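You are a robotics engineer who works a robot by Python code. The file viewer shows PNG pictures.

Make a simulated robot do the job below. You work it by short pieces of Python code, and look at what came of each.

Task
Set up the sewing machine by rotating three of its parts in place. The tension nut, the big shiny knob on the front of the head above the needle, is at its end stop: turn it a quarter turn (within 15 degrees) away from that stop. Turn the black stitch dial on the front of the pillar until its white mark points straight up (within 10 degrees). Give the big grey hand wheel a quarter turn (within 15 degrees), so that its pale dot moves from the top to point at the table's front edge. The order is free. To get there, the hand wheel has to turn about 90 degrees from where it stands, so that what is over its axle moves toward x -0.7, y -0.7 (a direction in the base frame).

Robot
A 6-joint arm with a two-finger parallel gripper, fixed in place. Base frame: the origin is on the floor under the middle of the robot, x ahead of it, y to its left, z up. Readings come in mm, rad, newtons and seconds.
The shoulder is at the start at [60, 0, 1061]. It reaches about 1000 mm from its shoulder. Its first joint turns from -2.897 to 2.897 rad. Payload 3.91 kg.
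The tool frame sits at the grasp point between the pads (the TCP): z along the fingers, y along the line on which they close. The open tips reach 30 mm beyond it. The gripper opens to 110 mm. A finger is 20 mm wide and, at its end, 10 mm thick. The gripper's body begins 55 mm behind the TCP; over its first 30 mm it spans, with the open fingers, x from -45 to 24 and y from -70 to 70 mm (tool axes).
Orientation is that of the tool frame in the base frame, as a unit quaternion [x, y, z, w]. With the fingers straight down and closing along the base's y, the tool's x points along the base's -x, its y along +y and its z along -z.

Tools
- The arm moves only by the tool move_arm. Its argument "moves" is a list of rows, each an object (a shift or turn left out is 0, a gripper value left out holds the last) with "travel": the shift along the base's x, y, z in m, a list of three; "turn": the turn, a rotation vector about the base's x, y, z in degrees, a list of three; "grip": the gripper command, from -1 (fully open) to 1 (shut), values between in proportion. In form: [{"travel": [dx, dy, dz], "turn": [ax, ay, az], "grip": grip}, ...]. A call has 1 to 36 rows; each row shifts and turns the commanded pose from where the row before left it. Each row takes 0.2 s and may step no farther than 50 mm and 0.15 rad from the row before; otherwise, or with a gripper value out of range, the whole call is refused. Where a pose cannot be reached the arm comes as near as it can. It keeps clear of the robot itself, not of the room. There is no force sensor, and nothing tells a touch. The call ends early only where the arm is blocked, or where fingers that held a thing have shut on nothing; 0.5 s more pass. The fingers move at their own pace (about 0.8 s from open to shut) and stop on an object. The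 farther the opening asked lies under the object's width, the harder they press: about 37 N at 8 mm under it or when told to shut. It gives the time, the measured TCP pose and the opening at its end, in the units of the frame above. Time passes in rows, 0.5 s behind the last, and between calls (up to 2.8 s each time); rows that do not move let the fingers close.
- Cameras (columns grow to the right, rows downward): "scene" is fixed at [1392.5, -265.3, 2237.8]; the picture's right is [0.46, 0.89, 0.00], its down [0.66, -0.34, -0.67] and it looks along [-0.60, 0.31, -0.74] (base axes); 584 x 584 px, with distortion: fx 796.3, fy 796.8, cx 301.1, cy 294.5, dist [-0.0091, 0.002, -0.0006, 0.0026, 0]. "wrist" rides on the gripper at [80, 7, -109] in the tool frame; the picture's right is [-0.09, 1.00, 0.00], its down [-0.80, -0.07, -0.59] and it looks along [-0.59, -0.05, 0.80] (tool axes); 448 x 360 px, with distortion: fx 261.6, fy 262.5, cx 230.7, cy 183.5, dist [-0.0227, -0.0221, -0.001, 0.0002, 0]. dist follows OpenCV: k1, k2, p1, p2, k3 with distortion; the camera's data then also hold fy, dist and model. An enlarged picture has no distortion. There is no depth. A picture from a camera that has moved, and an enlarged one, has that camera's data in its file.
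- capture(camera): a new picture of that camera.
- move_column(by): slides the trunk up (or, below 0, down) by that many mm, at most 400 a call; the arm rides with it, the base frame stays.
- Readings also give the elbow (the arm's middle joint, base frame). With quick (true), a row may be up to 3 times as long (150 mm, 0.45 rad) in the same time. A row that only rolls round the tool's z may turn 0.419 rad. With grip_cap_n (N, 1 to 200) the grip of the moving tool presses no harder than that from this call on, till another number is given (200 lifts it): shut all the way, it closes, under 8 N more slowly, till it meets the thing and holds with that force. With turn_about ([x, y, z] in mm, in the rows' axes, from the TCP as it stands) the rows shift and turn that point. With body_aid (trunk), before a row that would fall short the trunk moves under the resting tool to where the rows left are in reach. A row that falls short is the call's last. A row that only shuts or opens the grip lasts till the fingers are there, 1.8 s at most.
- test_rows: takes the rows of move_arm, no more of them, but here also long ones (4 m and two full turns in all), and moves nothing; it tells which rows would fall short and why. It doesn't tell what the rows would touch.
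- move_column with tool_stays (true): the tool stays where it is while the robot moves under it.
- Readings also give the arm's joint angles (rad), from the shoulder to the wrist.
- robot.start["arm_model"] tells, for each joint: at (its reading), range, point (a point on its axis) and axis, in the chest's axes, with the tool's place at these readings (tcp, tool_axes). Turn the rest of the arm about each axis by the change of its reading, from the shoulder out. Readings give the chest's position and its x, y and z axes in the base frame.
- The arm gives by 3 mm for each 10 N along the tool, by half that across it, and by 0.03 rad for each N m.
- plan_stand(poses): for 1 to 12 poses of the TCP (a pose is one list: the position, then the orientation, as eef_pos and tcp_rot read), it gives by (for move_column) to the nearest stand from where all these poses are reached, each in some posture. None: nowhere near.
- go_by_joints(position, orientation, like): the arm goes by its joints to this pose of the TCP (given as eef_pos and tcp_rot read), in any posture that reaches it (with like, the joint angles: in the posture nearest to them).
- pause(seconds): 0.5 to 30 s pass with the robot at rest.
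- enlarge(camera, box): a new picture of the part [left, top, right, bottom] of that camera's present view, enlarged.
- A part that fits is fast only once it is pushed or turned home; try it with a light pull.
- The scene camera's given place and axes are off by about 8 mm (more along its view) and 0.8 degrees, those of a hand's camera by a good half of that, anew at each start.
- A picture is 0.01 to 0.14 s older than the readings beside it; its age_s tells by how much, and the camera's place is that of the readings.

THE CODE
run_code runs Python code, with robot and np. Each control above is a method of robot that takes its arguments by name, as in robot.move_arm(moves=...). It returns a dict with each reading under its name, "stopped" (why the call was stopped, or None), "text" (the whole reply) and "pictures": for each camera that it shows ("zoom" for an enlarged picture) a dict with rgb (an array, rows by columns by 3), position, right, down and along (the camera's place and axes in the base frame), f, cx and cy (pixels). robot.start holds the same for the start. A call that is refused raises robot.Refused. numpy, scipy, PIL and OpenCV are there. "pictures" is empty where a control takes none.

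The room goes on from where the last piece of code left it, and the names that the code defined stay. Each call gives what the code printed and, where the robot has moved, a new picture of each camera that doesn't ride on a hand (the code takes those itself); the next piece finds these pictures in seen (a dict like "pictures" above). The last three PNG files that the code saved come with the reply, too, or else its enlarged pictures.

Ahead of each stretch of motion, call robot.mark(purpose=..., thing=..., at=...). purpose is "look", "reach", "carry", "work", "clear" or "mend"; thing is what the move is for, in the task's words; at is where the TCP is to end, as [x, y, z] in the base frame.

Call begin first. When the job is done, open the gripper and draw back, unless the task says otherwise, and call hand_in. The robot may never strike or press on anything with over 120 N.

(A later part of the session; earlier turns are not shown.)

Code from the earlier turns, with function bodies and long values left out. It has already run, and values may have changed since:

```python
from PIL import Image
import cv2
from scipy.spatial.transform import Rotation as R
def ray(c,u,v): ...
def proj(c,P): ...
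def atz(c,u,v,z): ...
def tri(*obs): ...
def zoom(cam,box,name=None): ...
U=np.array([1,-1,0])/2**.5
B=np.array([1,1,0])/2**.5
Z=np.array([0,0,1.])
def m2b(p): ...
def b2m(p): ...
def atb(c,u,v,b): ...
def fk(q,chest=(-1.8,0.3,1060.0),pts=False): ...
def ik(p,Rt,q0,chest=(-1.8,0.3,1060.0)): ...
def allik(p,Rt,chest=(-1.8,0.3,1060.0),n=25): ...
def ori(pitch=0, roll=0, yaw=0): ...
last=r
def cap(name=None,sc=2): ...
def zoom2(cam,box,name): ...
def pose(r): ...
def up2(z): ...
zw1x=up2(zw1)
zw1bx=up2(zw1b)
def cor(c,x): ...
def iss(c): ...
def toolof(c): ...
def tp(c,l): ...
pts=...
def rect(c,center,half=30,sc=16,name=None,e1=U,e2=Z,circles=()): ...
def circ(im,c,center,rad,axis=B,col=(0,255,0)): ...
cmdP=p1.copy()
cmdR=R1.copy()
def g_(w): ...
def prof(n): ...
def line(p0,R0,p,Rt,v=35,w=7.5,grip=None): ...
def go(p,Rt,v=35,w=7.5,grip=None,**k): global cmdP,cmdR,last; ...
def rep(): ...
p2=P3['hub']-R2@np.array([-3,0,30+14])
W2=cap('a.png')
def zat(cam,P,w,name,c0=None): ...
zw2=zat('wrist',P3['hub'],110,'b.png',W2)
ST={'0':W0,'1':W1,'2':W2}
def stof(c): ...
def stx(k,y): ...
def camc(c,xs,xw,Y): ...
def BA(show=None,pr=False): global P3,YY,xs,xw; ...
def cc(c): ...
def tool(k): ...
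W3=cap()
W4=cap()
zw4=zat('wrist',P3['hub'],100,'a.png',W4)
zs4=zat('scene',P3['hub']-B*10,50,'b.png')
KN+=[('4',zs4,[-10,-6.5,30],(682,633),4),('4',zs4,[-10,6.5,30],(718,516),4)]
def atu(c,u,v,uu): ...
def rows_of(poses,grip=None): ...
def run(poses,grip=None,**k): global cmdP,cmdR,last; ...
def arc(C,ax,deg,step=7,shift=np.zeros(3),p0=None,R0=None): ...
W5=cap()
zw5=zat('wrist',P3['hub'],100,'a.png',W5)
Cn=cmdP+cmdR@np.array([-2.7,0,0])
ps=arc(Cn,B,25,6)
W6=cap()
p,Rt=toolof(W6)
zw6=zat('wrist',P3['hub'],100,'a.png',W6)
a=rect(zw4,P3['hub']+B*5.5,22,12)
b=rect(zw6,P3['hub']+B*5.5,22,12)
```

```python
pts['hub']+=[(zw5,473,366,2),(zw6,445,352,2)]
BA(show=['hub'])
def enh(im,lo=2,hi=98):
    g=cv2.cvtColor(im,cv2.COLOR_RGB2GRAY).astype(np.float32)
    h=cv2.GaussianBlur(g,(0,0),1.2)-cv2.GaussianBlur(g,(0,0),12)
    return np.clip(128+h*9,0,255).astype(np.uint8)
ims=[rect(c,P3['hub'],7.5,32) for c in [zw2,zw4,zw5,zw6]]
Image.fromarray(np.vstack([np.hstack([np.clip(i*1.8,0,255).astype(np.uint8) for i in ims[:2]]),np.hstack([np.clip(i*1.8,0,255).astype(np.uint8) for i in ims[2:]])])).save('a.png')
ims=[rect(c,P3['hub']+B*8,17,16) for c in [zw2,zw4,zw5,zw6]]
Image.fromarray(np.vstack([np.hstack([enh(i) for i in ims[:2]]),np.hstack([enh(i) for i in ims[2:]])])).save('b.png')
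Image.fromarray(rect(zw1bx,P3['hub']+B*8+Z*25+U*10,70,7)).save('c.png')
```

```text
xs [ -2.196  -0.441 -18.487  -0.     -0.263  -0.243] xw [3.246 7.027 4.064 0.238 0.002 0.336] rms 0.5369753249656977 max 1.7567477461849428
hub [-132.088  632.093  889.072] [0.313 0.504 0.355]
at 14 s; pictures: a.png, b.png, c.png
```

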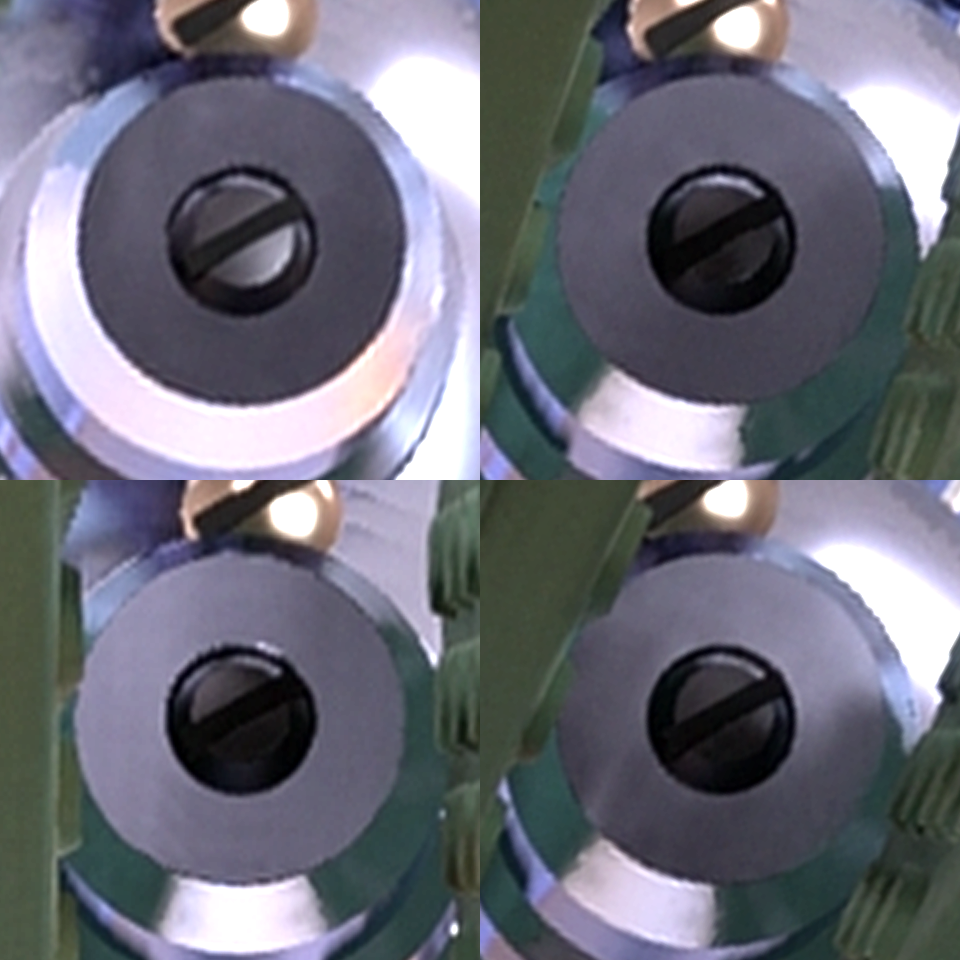

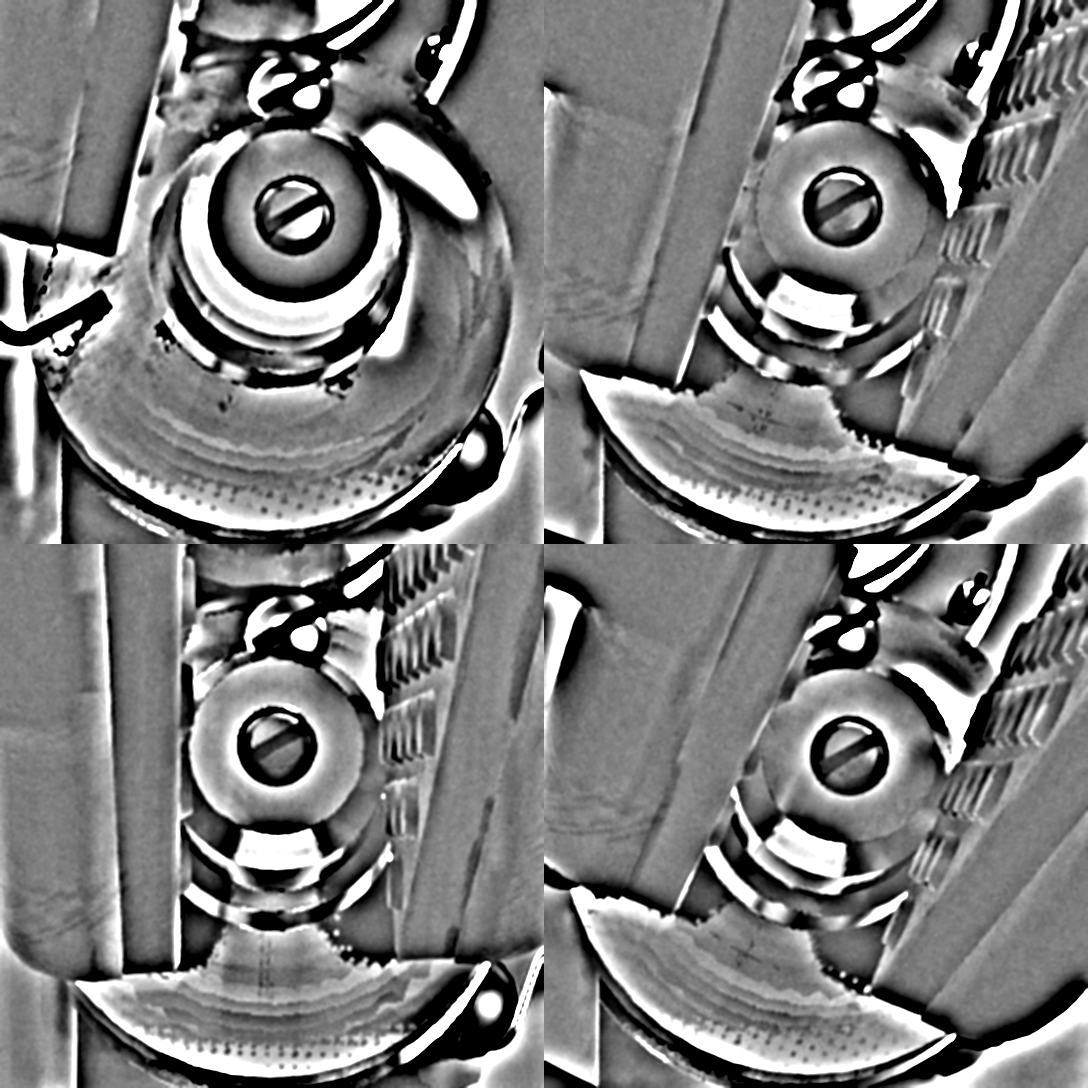

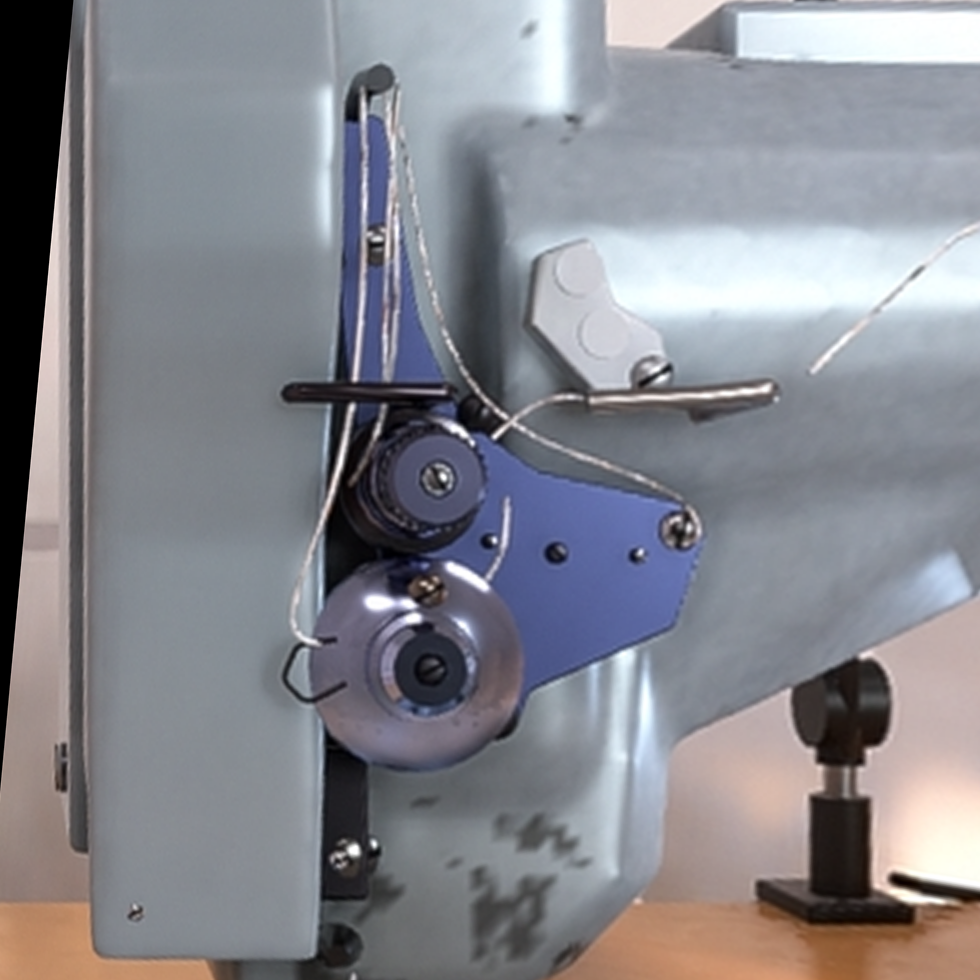

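```python
p,Rt=tool('2');off=p2-p;print(b2m(off))
R7=ori(0,-98);hl=np.array([6.5,0,30+8.5])
p7=P3['hub']-R7@hl+off
pa=cmdP-B*((cmdP-p7)@B)
ps=[(cmdP+(pa-cmdP)*.4,cmdR)]
n=5
for f in np.cumsum(prof(n)):
    ps.append((pa+(p7-pa)*f,R.from_rotvec(B*np.radians(60*f)).as_matrix()@cmdR))
def path(p0,R0,p,Rt,v=35,w=8):
    d=np.array(p)-p0;rv=R.from_matrix(Rt@R0.T).as_rotvec();n=1
    while prof(n).max()*np.linalg.norm(d)>v or prof(n).max()*np.degrees(np.linalg.norm(rv))>w: n+=1
    return [(p0+d*f,R.from_rotvec(rv*f).as_matrix()@R0) for f in np.cumsum(prof(n))]
ps=[(cmdP+(pa-cmdP)*.45,cmdR)]+path(pa,cmdR,p7,R7,w=8.4)
robot.mark(purpose='mend',thing='tension nut',at=p7.tolist())
run(ps,grip=g_(16.3))
W7=cap();ST['7']=W7;p,Rt=toolof(W7);print(b2m(p),b2m(np.degrees(R.from_matrix(Rt@cmdR.T).as_rotvec())))
zw7=zat('wrist',P3['hub']+Z*8,110,'a.png',W7)
a=rect(zw1x,P3['hub']+B*5.5,22,12);b=rect(zw7,P3['hub']+B*5.5,22,12);Image.fromarray(np.hstack([a,b])).save('b.png')
zs7=zat('scene',P3['hub']-B*10,50,'c.png')
```

```text
[-1.186  0.277 -0.581]
stopped None t 16.1 cmd [-126.837  593.87   889.396] meas [-127.138  594.394  890.2  ] rot err [-0.091 -0.028 -0.102] grip 16.1 q [-1.379, 1.204, 0.0, 1.707, 0.609, -1.379, 1.3] chest [-0.4, 2.8, 1061.5]
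[-125.962  594.108  890.92 ] [ 0.015  0.079 -0.127]
at 16 s; pictures: scene, a.png, b.png, c.png
```

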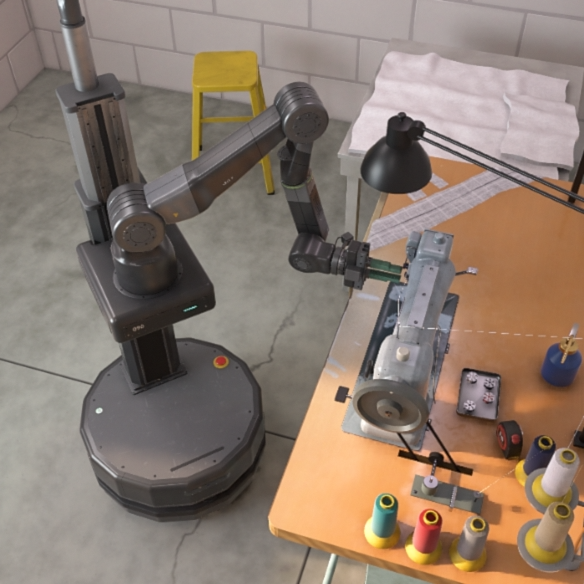

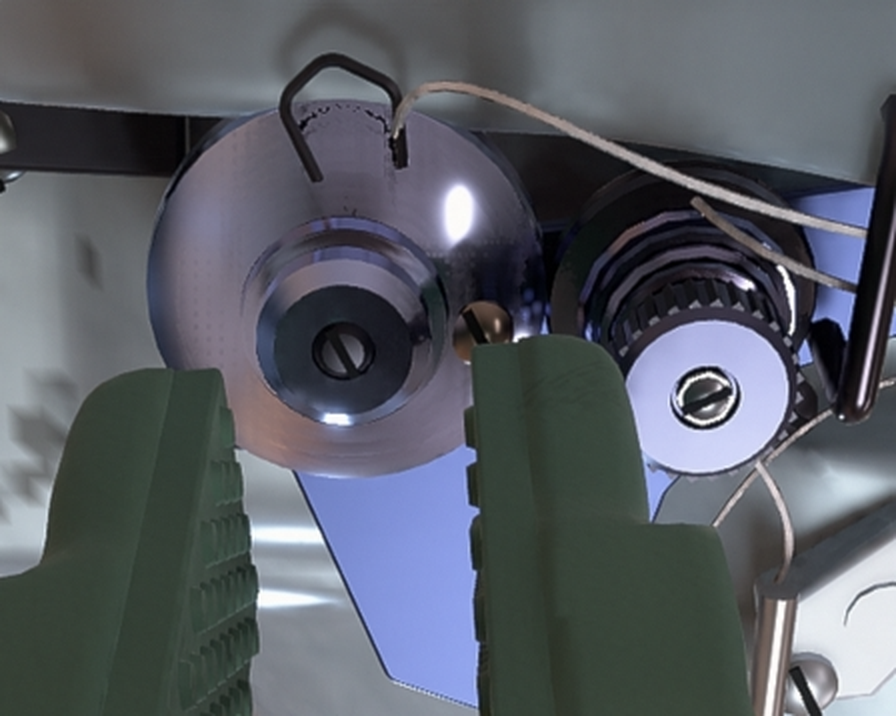

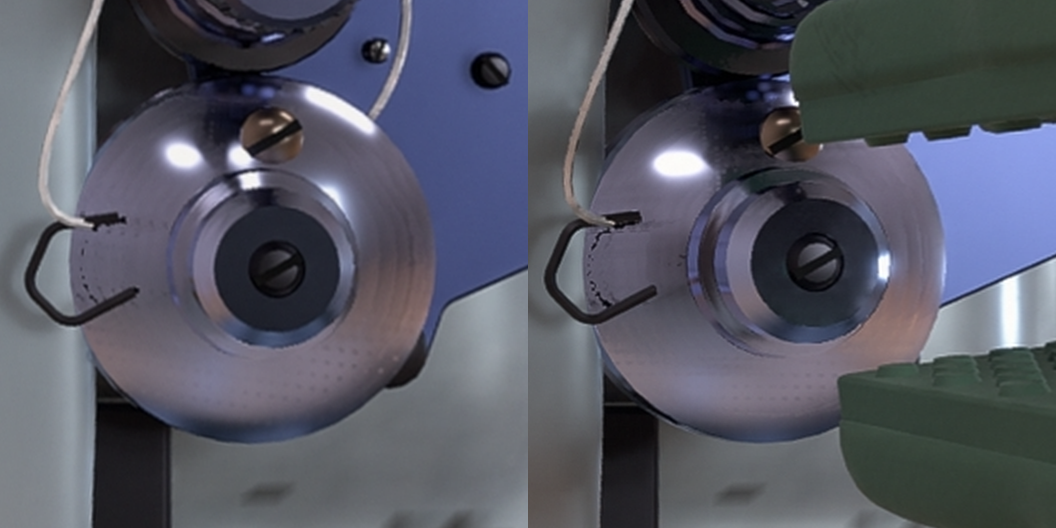

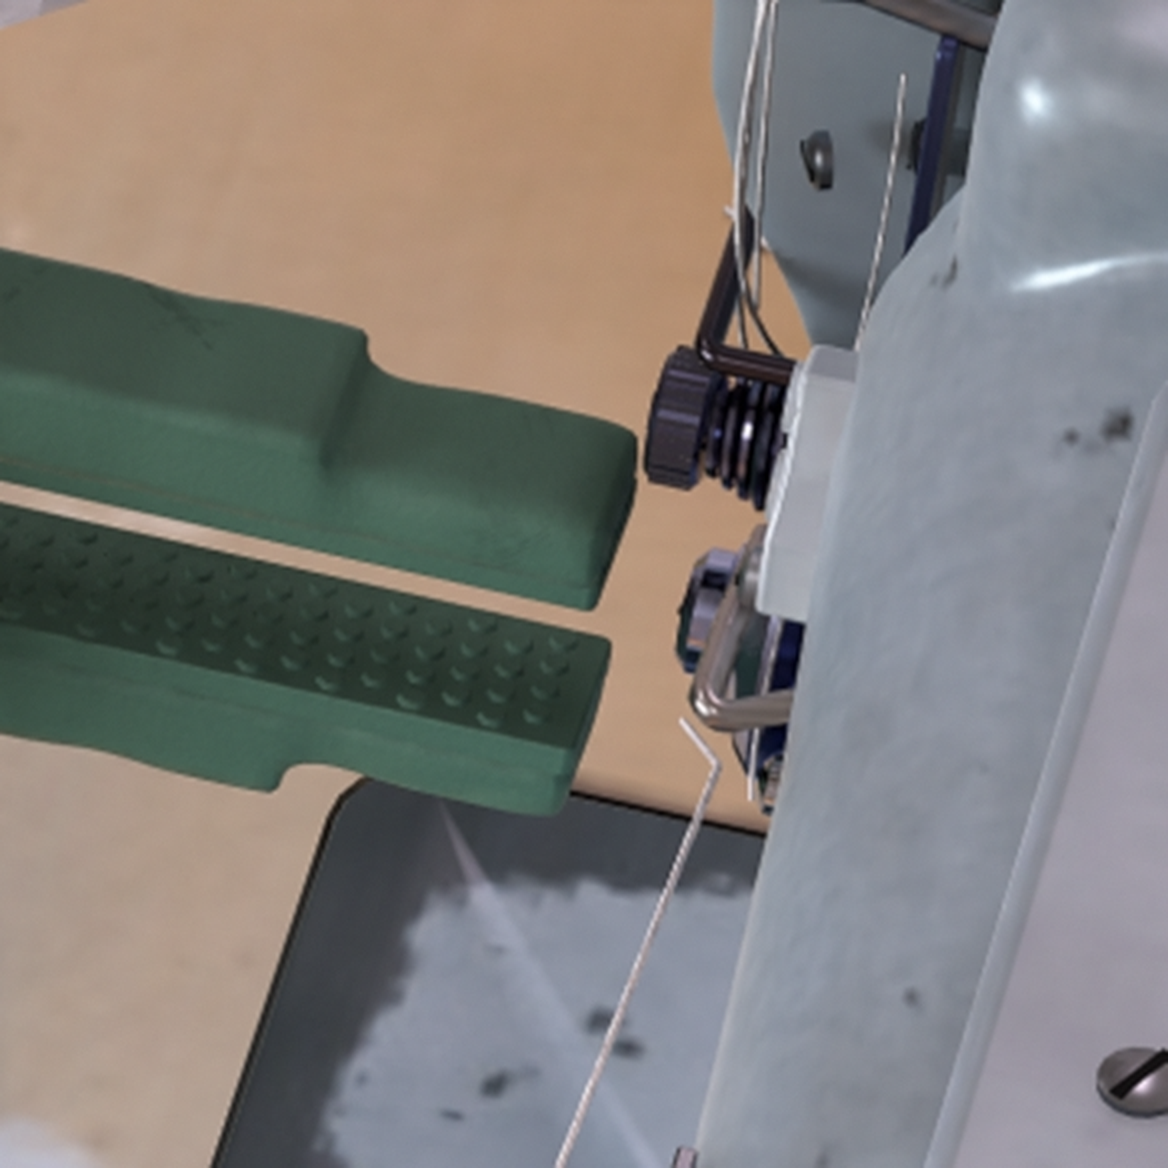

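```python
pts['hub']+=[(zw7,343,349,2)];pts['small']+=[(zw7,706,397,2)];pts['screw']+=[(zw7,483,333,4)]
KN+=[('7',zw7,[10,-8.65,30],(222,367),3),('7',zw7,[10,8.65,30],(471,345),3),('7',zs7,[10,-8.65,30],(612,640),3),('7',zs7,[-10,-8.65,30],(572,750),3),('7',zs7,[-10,8.65,30],(595,611),3)]
BA(show=['hub','small','screw'])
p,Rt=tool('7');h=Rt.T@(P3['hub']-p);print(h,Rt.T@(P3['small']-p))
for k in '456': p_,R_=tool(k);print(k,R_.T@(P3['hub']-p_))
im=zw7['rgb'].copy()
for d,rr in [(0,5.1),(1.4,6.5),(4.5,6.6),(5.5,7.7),(9,15.3)]: circ(im,zw7,P3['hub']+B*d,rr)
for d,rr in [(0,6),(1,7),(5,7)]: circ(im,zw7,P3['small']+B*d,rr,col=(255,255,0))
Image.fromarray(im).save('a.png')
a=rect(zw1x,P3['small'],10,20);b=rect(zw7,P3['small'],10,20);Image.fromarray(np.hstack([a,b])).save('b.png')
```

```text
xs [ -3.183   2.152 -19.155   0.084  -0.241  -0.193] xw [3.14  7.097 4.139 0.254 0.035 0.35 ] rms 0.5923512699448008 max 2.443080922731118
small [-132.124  626.709  915.589] [0.318 0.439 0.323]
hub [-132.187  632.171  889.169] [0.281 0.426 0.3  ]
screw [-131.204  638.339  899.946] [0.327 0.669 0.365]
[ 7.11  -0.752 37.59 ] [ 3.379 25.404 32.134]
4 [-2.591 -0.057 28.89 ]
5 [-2.907 -0.08  29.652]
6 [-2.727 -0.065 29.924]
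at 16 s; pictures: a.png, b.png
```

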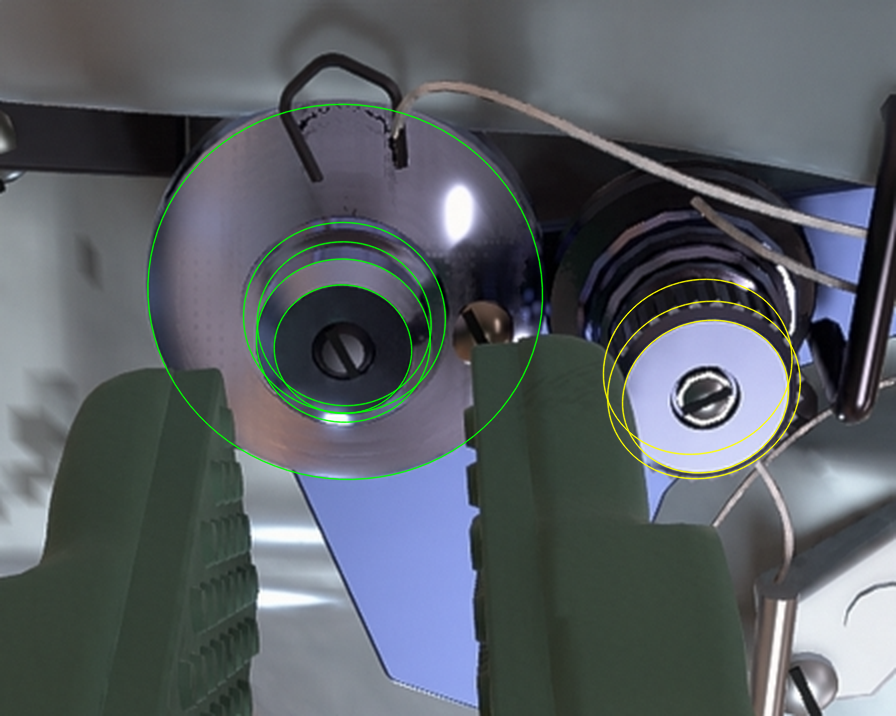

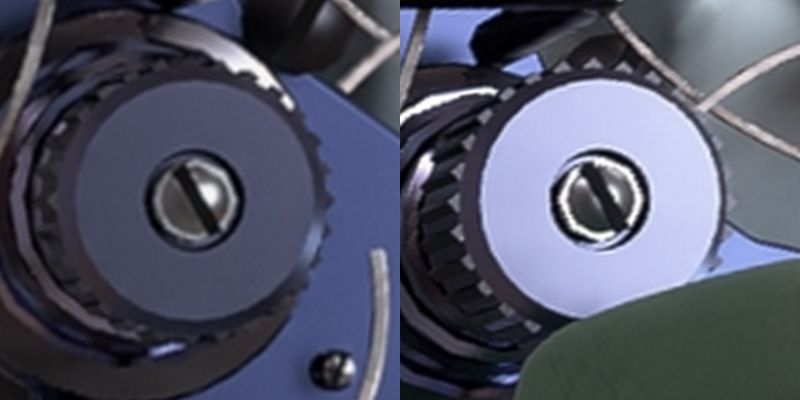

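```python
hl=np.array([6.5,0,26.2]);p8=cmdP+cmdR@(h-hl)
robot.mark(purpose='reach',thing='tension nut',at=p8.tolist())
go(p8,cmdR,v=6)
def look(k,w=100,scene=True):
    W=cap();ST[k]=W;p,Rt=toolof(W);print('cam',b2m(p),'d',b2m(p-cmdP),b2m(np.degrees(R.from_matrix(Rt@cmdR.T).as_rotvec())))
    zw=zat('wrist',P3['hub'],w,'a.png',W)
    a=rect(zw7,P3['hub']+B*5.5,22,12);b=rect(zw,P3['hub']+B*5.5,22,12);Image.fromarray(np.hstack([a,b])).save('b.png')
    zs=zat('scene',P3['hub']-B*10,50,'c.png') if scene else None
    return zw,zs
zw8,zs8=look('8')
```

```text
stopped None t 17.0 cmd [-127.336  605.259  888.566] meas [-128.269  605.849  889.9  ] rot err [-0.127 -0.136 -0.211] grip 16.1 q [-1.365, 1.208, 0.0, 1.677, 0.597, -1.358, 1.286] chest [-0.4, 2.9, 1061.5]
cam [-126.127  606.329  889.023] d [1.209 1.069 0.458] [-0.026 -0.122  0.064]
at 17 s; pictures: scene, a.png, b.png, c.png
```

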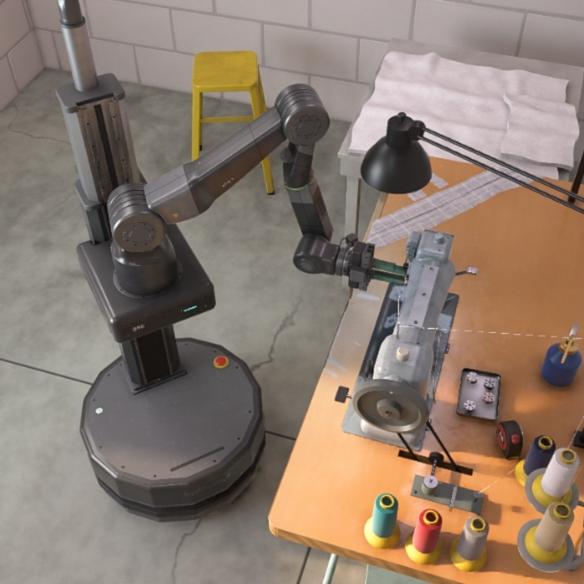

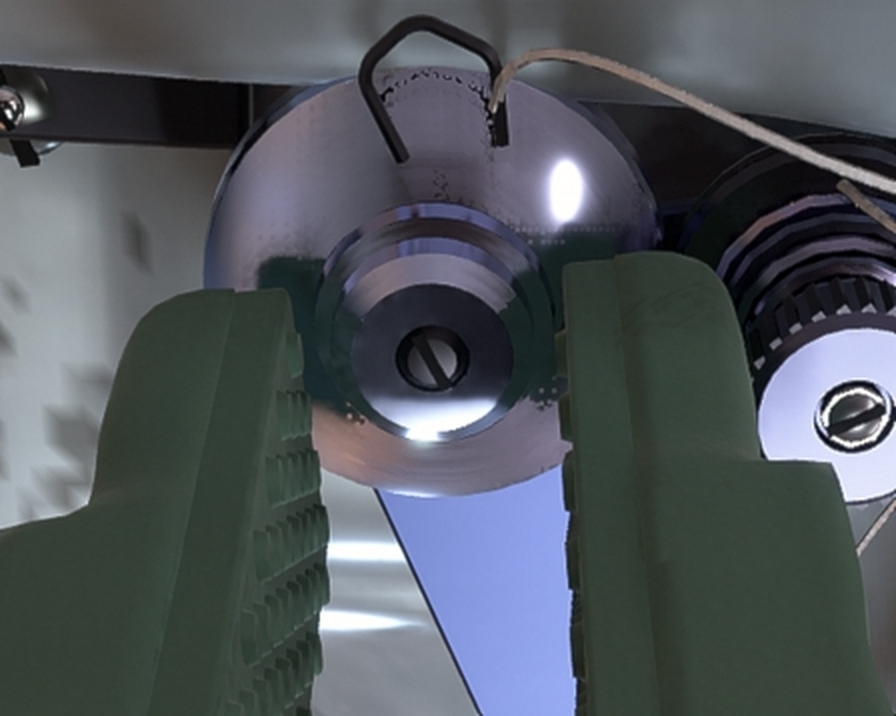

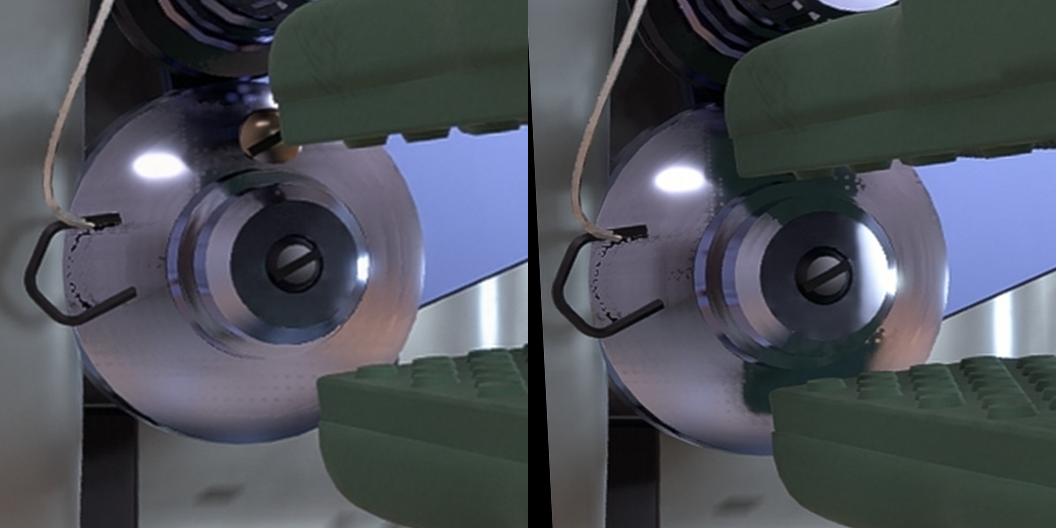

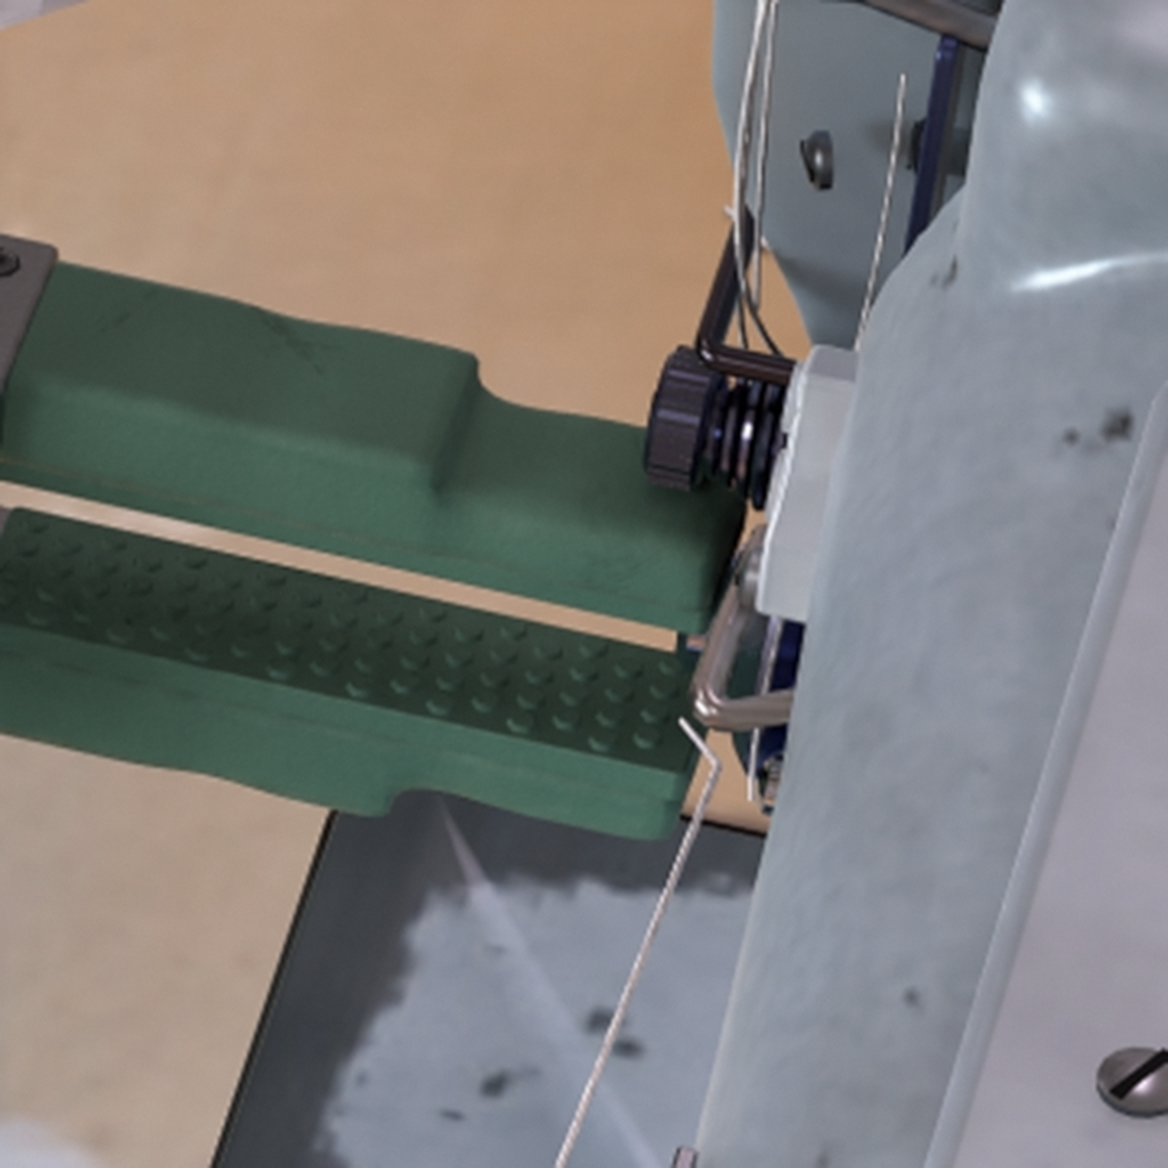

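```python
Cn=cmdP+cmdR@np.array([6.5,0,0])
ps=arc(Cn,B,15,6)
robot.mark(purpose='work',thing='tension nut',at=ps[-1][0].tolist())
go(cmdP,cmdR,grip=1,grip_cap_n=22)
run(ps)
zw9,zs9=look('9')
```

```text
stopped None t 17.8 cmd [-127.336  605.259  888.566] meas [-128.34   606.344  888.7  ] rot err [-0.24  -0.089 -0.113] grip 14.8 q [-1.365, 1.206, 0.0, 1.676, 0.597, -1.354, 1.285] chest [-0.3, 2.7, 1061.5]
stopped None t 18.9 cmd [-127.321  605.259  886.869] meas [-126.148  604.011  886.3  ] rot err [ 0.118 -0.105 -0.147] grip 13.3 q [-1.365, 1.215, 0.0, 1.677, 0.595, -1.365, 1.552] chest [-0.7, 2.5, 1061.5]
cam [-126.252  605.626  888.386] d [1.07  0.366 1.517] [ 0.12  -0.112 -0.007]
at 19 s; pictures: scene, a.png, b.png, c.png
```

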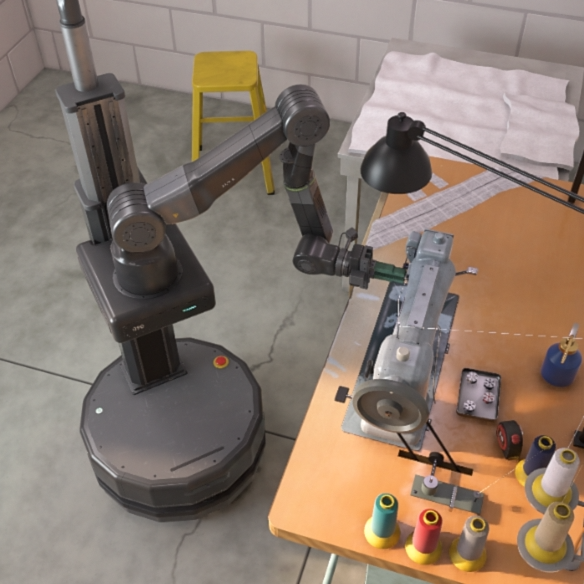

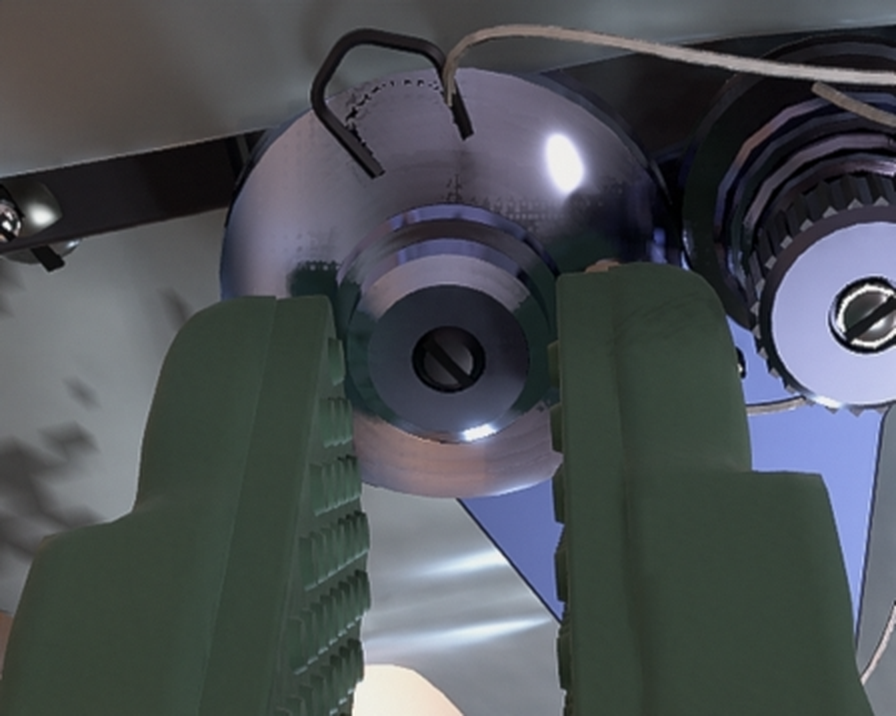

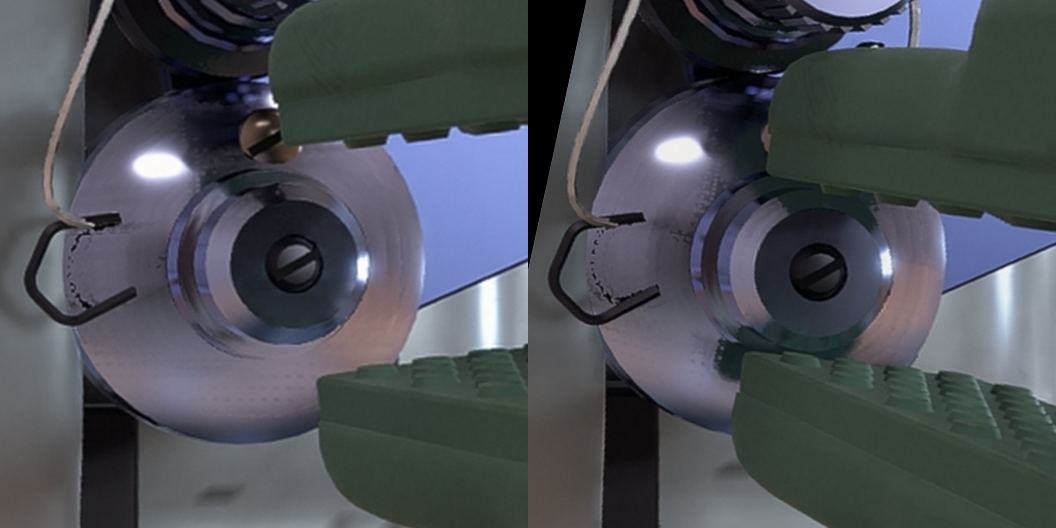

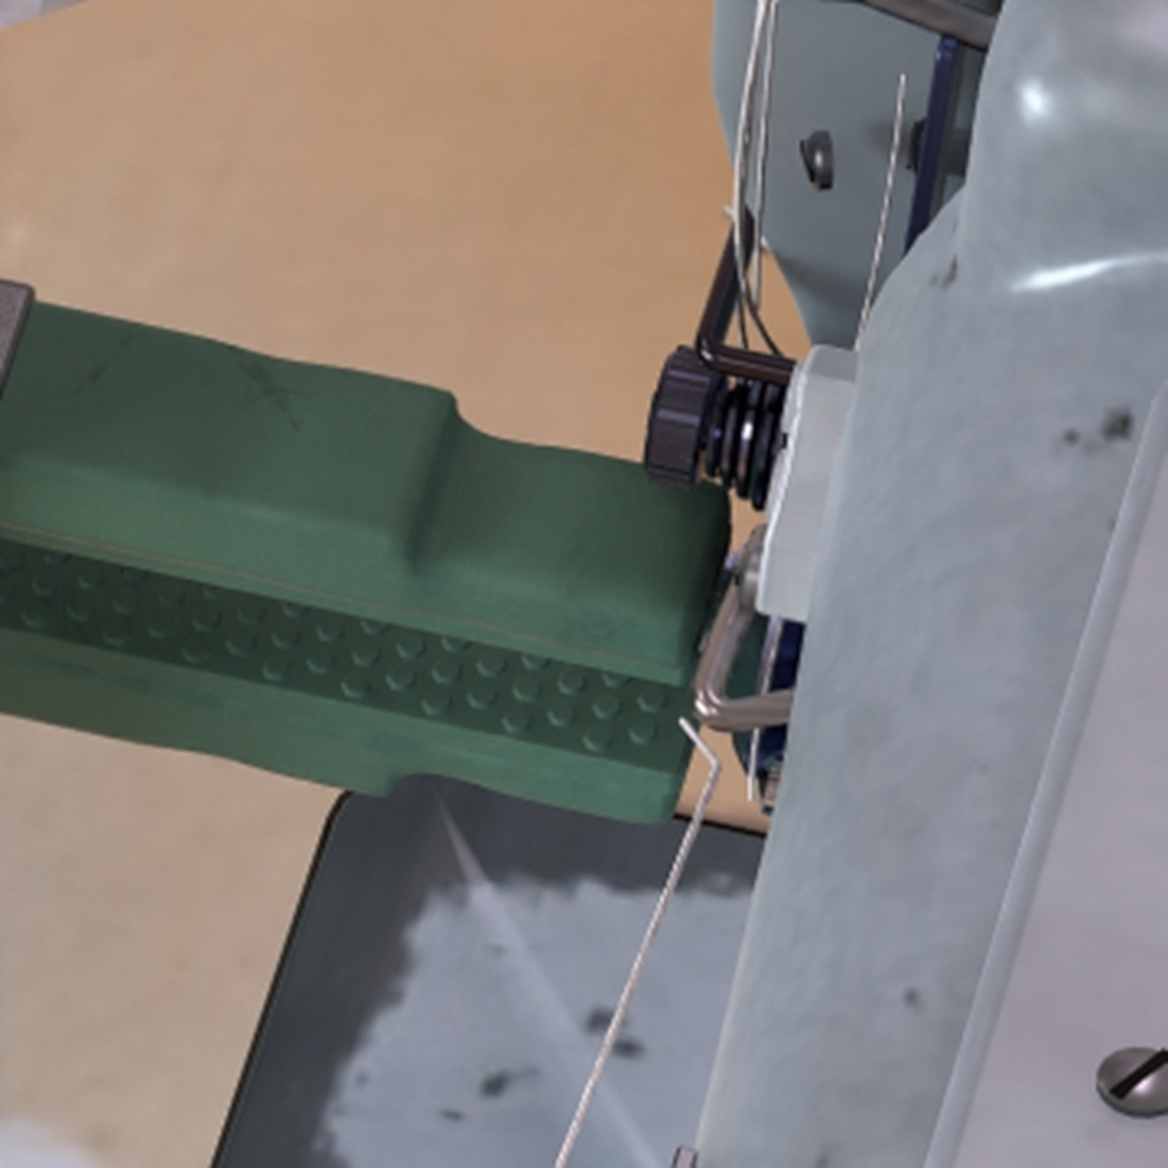

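```python
print(last['text'])
last=robot.pause(seconds=0.5);rep()
pts['hub']+=[(zw8,432,358,2),(zw9,448,359,2)];pts['small']+=[(zw8,855,416,2),(zw9,869,314,2)]
KN+=[('8',zs8,[-10,8.65,30],(703,633),3),('9',zs9,[-10,7.25,30],(686,686),3)]
BA(show=['hub'])
for k in '456789': p_,R_=tool(k);print(k,R_.T@(P3['hub']-p_),b2m(p_))
ims=[np.clip(rect(c,P3['hub'],3.5,40)*2.5,0,255).astype(np.uint8) for c in [zw2,zw4,zw5,zw6,zw7,zw8,zw9,zw1x]]
Image.fromarray(np.vstack([np.hstack(ims[:4]),np.hstack(ims[4:])])).save('a.png')
```

```text
t: 18.9
eef_pos: [337.9, 516.3, 886.3]
tcp_rot: [0.31, 0.635, 0.669, 0.232]
grip_width: 13.3
joint angles: [-1.365, 1.215, 0.0, 1.677, 0.595, -1.365, 1.552]
elbow: [140.0, 376.4, 1257.2]
joints allow a turn about the tool's z of: [1.396, -4.538]
trunk travel left (down, up): [-476.0, 64.0]
chest position: [-0.7, 2.5, 1061.5]
chest axes: [[1.0, 0.0, 0.0003], [0.0, 1.0, -0.0018], [-0.0003, 0.0018, 1.0]]
stopped None t 19.4 cmd [-127.321  605.259  886.869] meas [-126.148  604.011  886.3  ] rot err [ 0.028 -0.06   0.114] grip 13.3 q [-1.365, 1.213, 0.0, 1.677, 0.595, -1.363, 1.553] chest [-0.7, 2.5, 1061.5]
xs [ -3.893   4.456 -21.43    0.152  -0.225  -0.123] xw [3.103 7.211 4.163 0.289 0.047 0.36 ] rms 0.6094334421802501 max 1.9442309553448165
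hub [-132.11   632.505  889.079] [0.244 0.361 0.245]
4 [-2.69  -0.059 29.027] [-132.78   603.492  886.324]
5 [-3.032 -0.1   29.872] [-131.855  602.646  885.925]
6 [-2.863 -0.087 30.162] [-133.143  602.336  886.48 ]
7 [ 7.064 -0.73  37.684] [-125.308  594.803  890.774]
8 [ 5.705  0.008 26.631] [-126.425  605.882  889.878]
9 [ 5.94  -0.161 27.339] [-126.192  605.168  888.464]
at 19 s; pictures: scene, a.png
```

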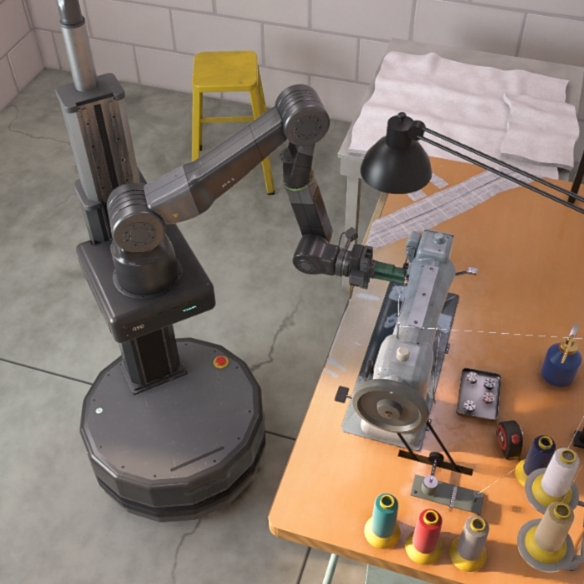

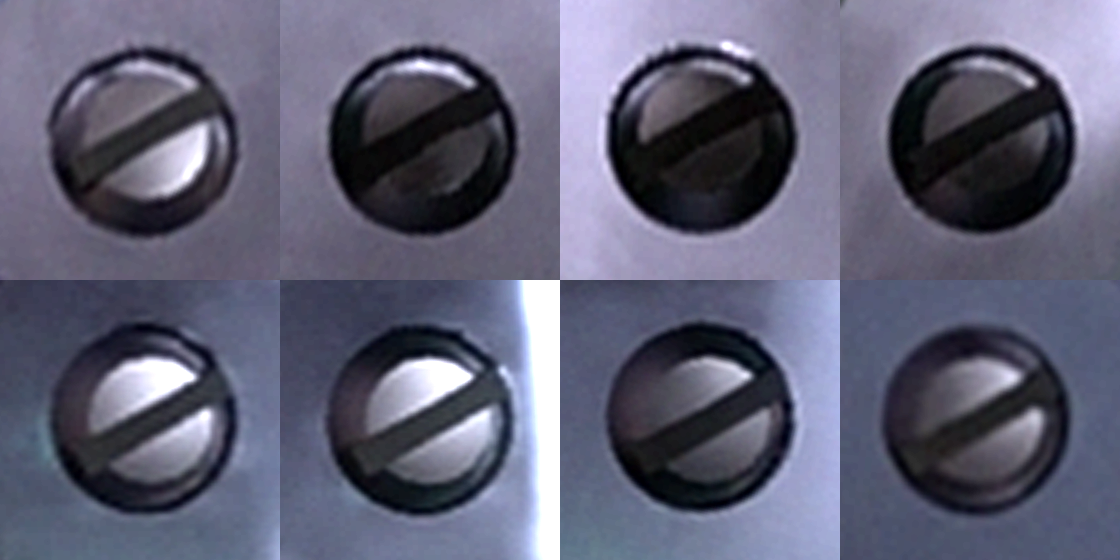

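```python
Cn=cmdP+cmdR@np.array([6.0,0,0])
ps=arc(Cn,B,-19,6)
robot.mark(purpose='work',thing='tension nut',at=ps[-1][0].tolist())
run(ps)
zw10,zs10=look('10')
```

```text
stopped None t 21.0 cmd [-127.408  605.259  888.848] meas [-127.916  604.647  889.5  ] rot err [0.108 0.275 0.047] grip 11.9 q [-1.365, 1.21, 0.0, 1.684, 0.59, -1.367, 1.23] chest [0.3, 1.2, 1061.3]
cam [-125.378  603.217  889.21 ] d [ 2.03  -2.043  0.362] [0.292 0.312 0.152]
at 21 s; pictures: scene, a.png, b.png, c.png
```

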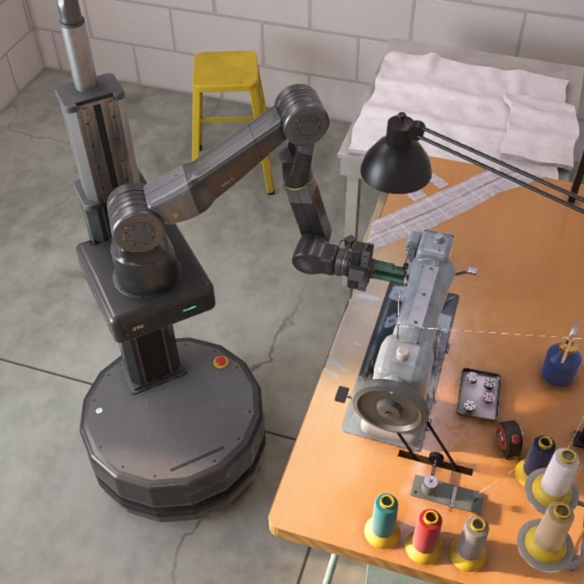

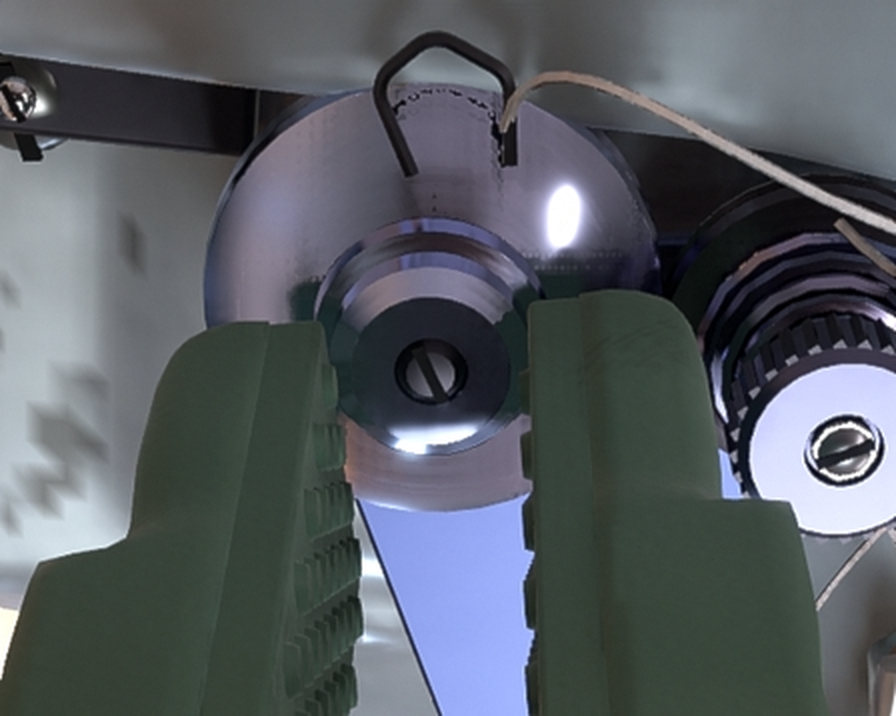

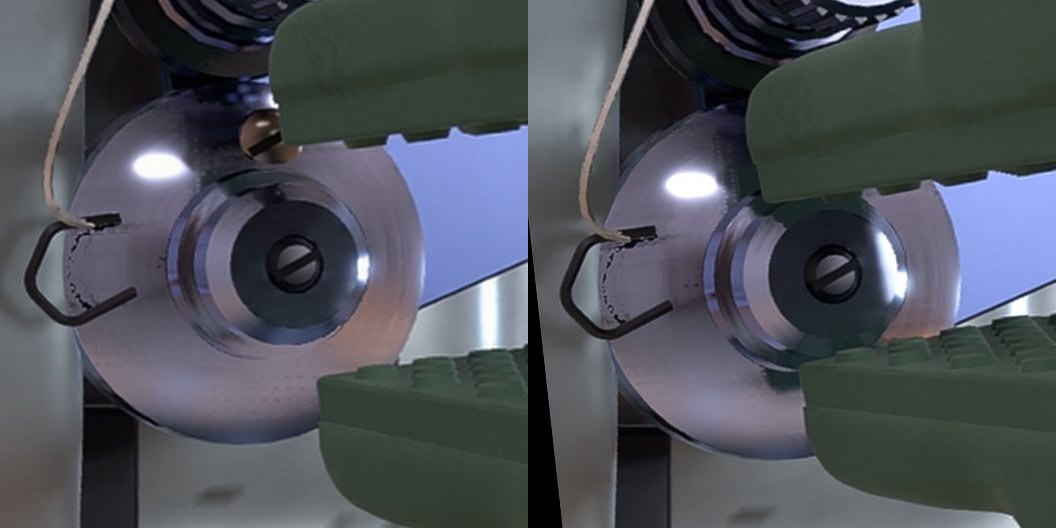

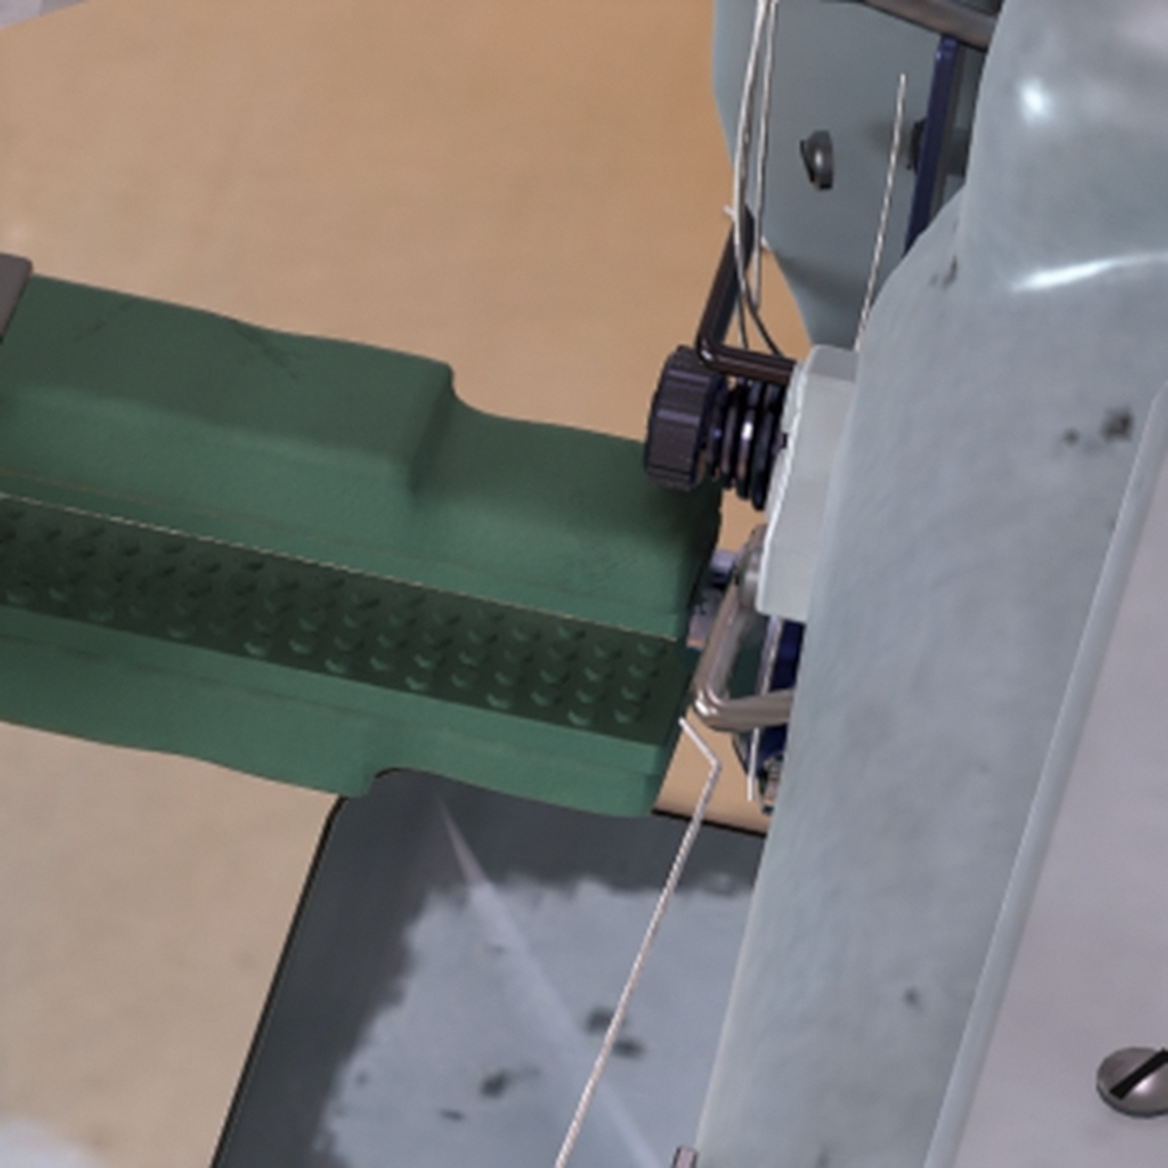

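```python
pts['hub']+=[(zw10,431,372,2)];pts['small']+=[(zw10,844,450,2)]
BA(show=['hub'])
for k in ['8','9','10']: p_,R_=tool(k);print(k,R_.T@(P3['hub']-p_),b2m(p_))
u,v=proj(cc(ST['10']),P3['hub']+B*7);print(u,v)
box=[int(u-30),int(v-26),int(u+30),int(v+22)]
zs_=[zoom('wrist',box) for i in range(12)]
print(np.abs(zs_[0]['rgb'].astype(float)-zs_[1]['rgb']).mean(),zs_[0]['f'])
av=np.mean([z_['rgb'] for z_ in zs_],0)
def hp(im,s1=1,s2=8,gain=12):
    g=im.astype(np.float32).mean(2);g=cv2.GaussianBlur(g,(0,0),s1)
    m=cv2.medianBlur(np.clip(g,0,255).astype(np.uint8),2*s2+1).astype(np.float32);m=cv2.GaussianBlur(m,(0,0),2)
    return np.clip(128+(g-m)*gain,0,255).astype(np.uint8)
big=cv2.resize(av.astype(np.float32),None,fx=2.5,fy=2.5,interpolation=cv2.INTER_CUBIC)
Image.fromarray(np.clip(big*1.5,0,255).astype(np.uint8)).save('a.png')
Image.fromarray(hp(big,1,14,20)).save('b.png')
ims=[hp(rect(c,P3['hub']+B*7.5,17,16),1.5,12,16) for c in [zw7,zw8,zw9,zw10]]
Image.fromarray(np.vstack([np.hstack(ims[:2]),np.hstack(ims[2:])])).save('c.png')
```

```text
xs [ -3.994   4.525 -21.419   0.153  -0.225  -0.099] xw [3.168 7.175 4.164 0.278 0.026 0.354] rms 0.6096699574422896 max 1.9690095615423313
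hub [-132.046  632.415  888.939] [0.234 0.354 0.229]
8 [ 5.723  0.011 26.585] [-126.344  605.838  889.739]
9 [ 5.953 -0.157 27.3  ] [-126.117  605.117  888.32 ]
10 [ 6.136 -0.038 29.024] [-125.963  603.402  890.06 ]
224.21617112022014 128.2156887405089
12.29697891726523 1951.5
at 21 s; pictures: a.png, b.png, c.png
```

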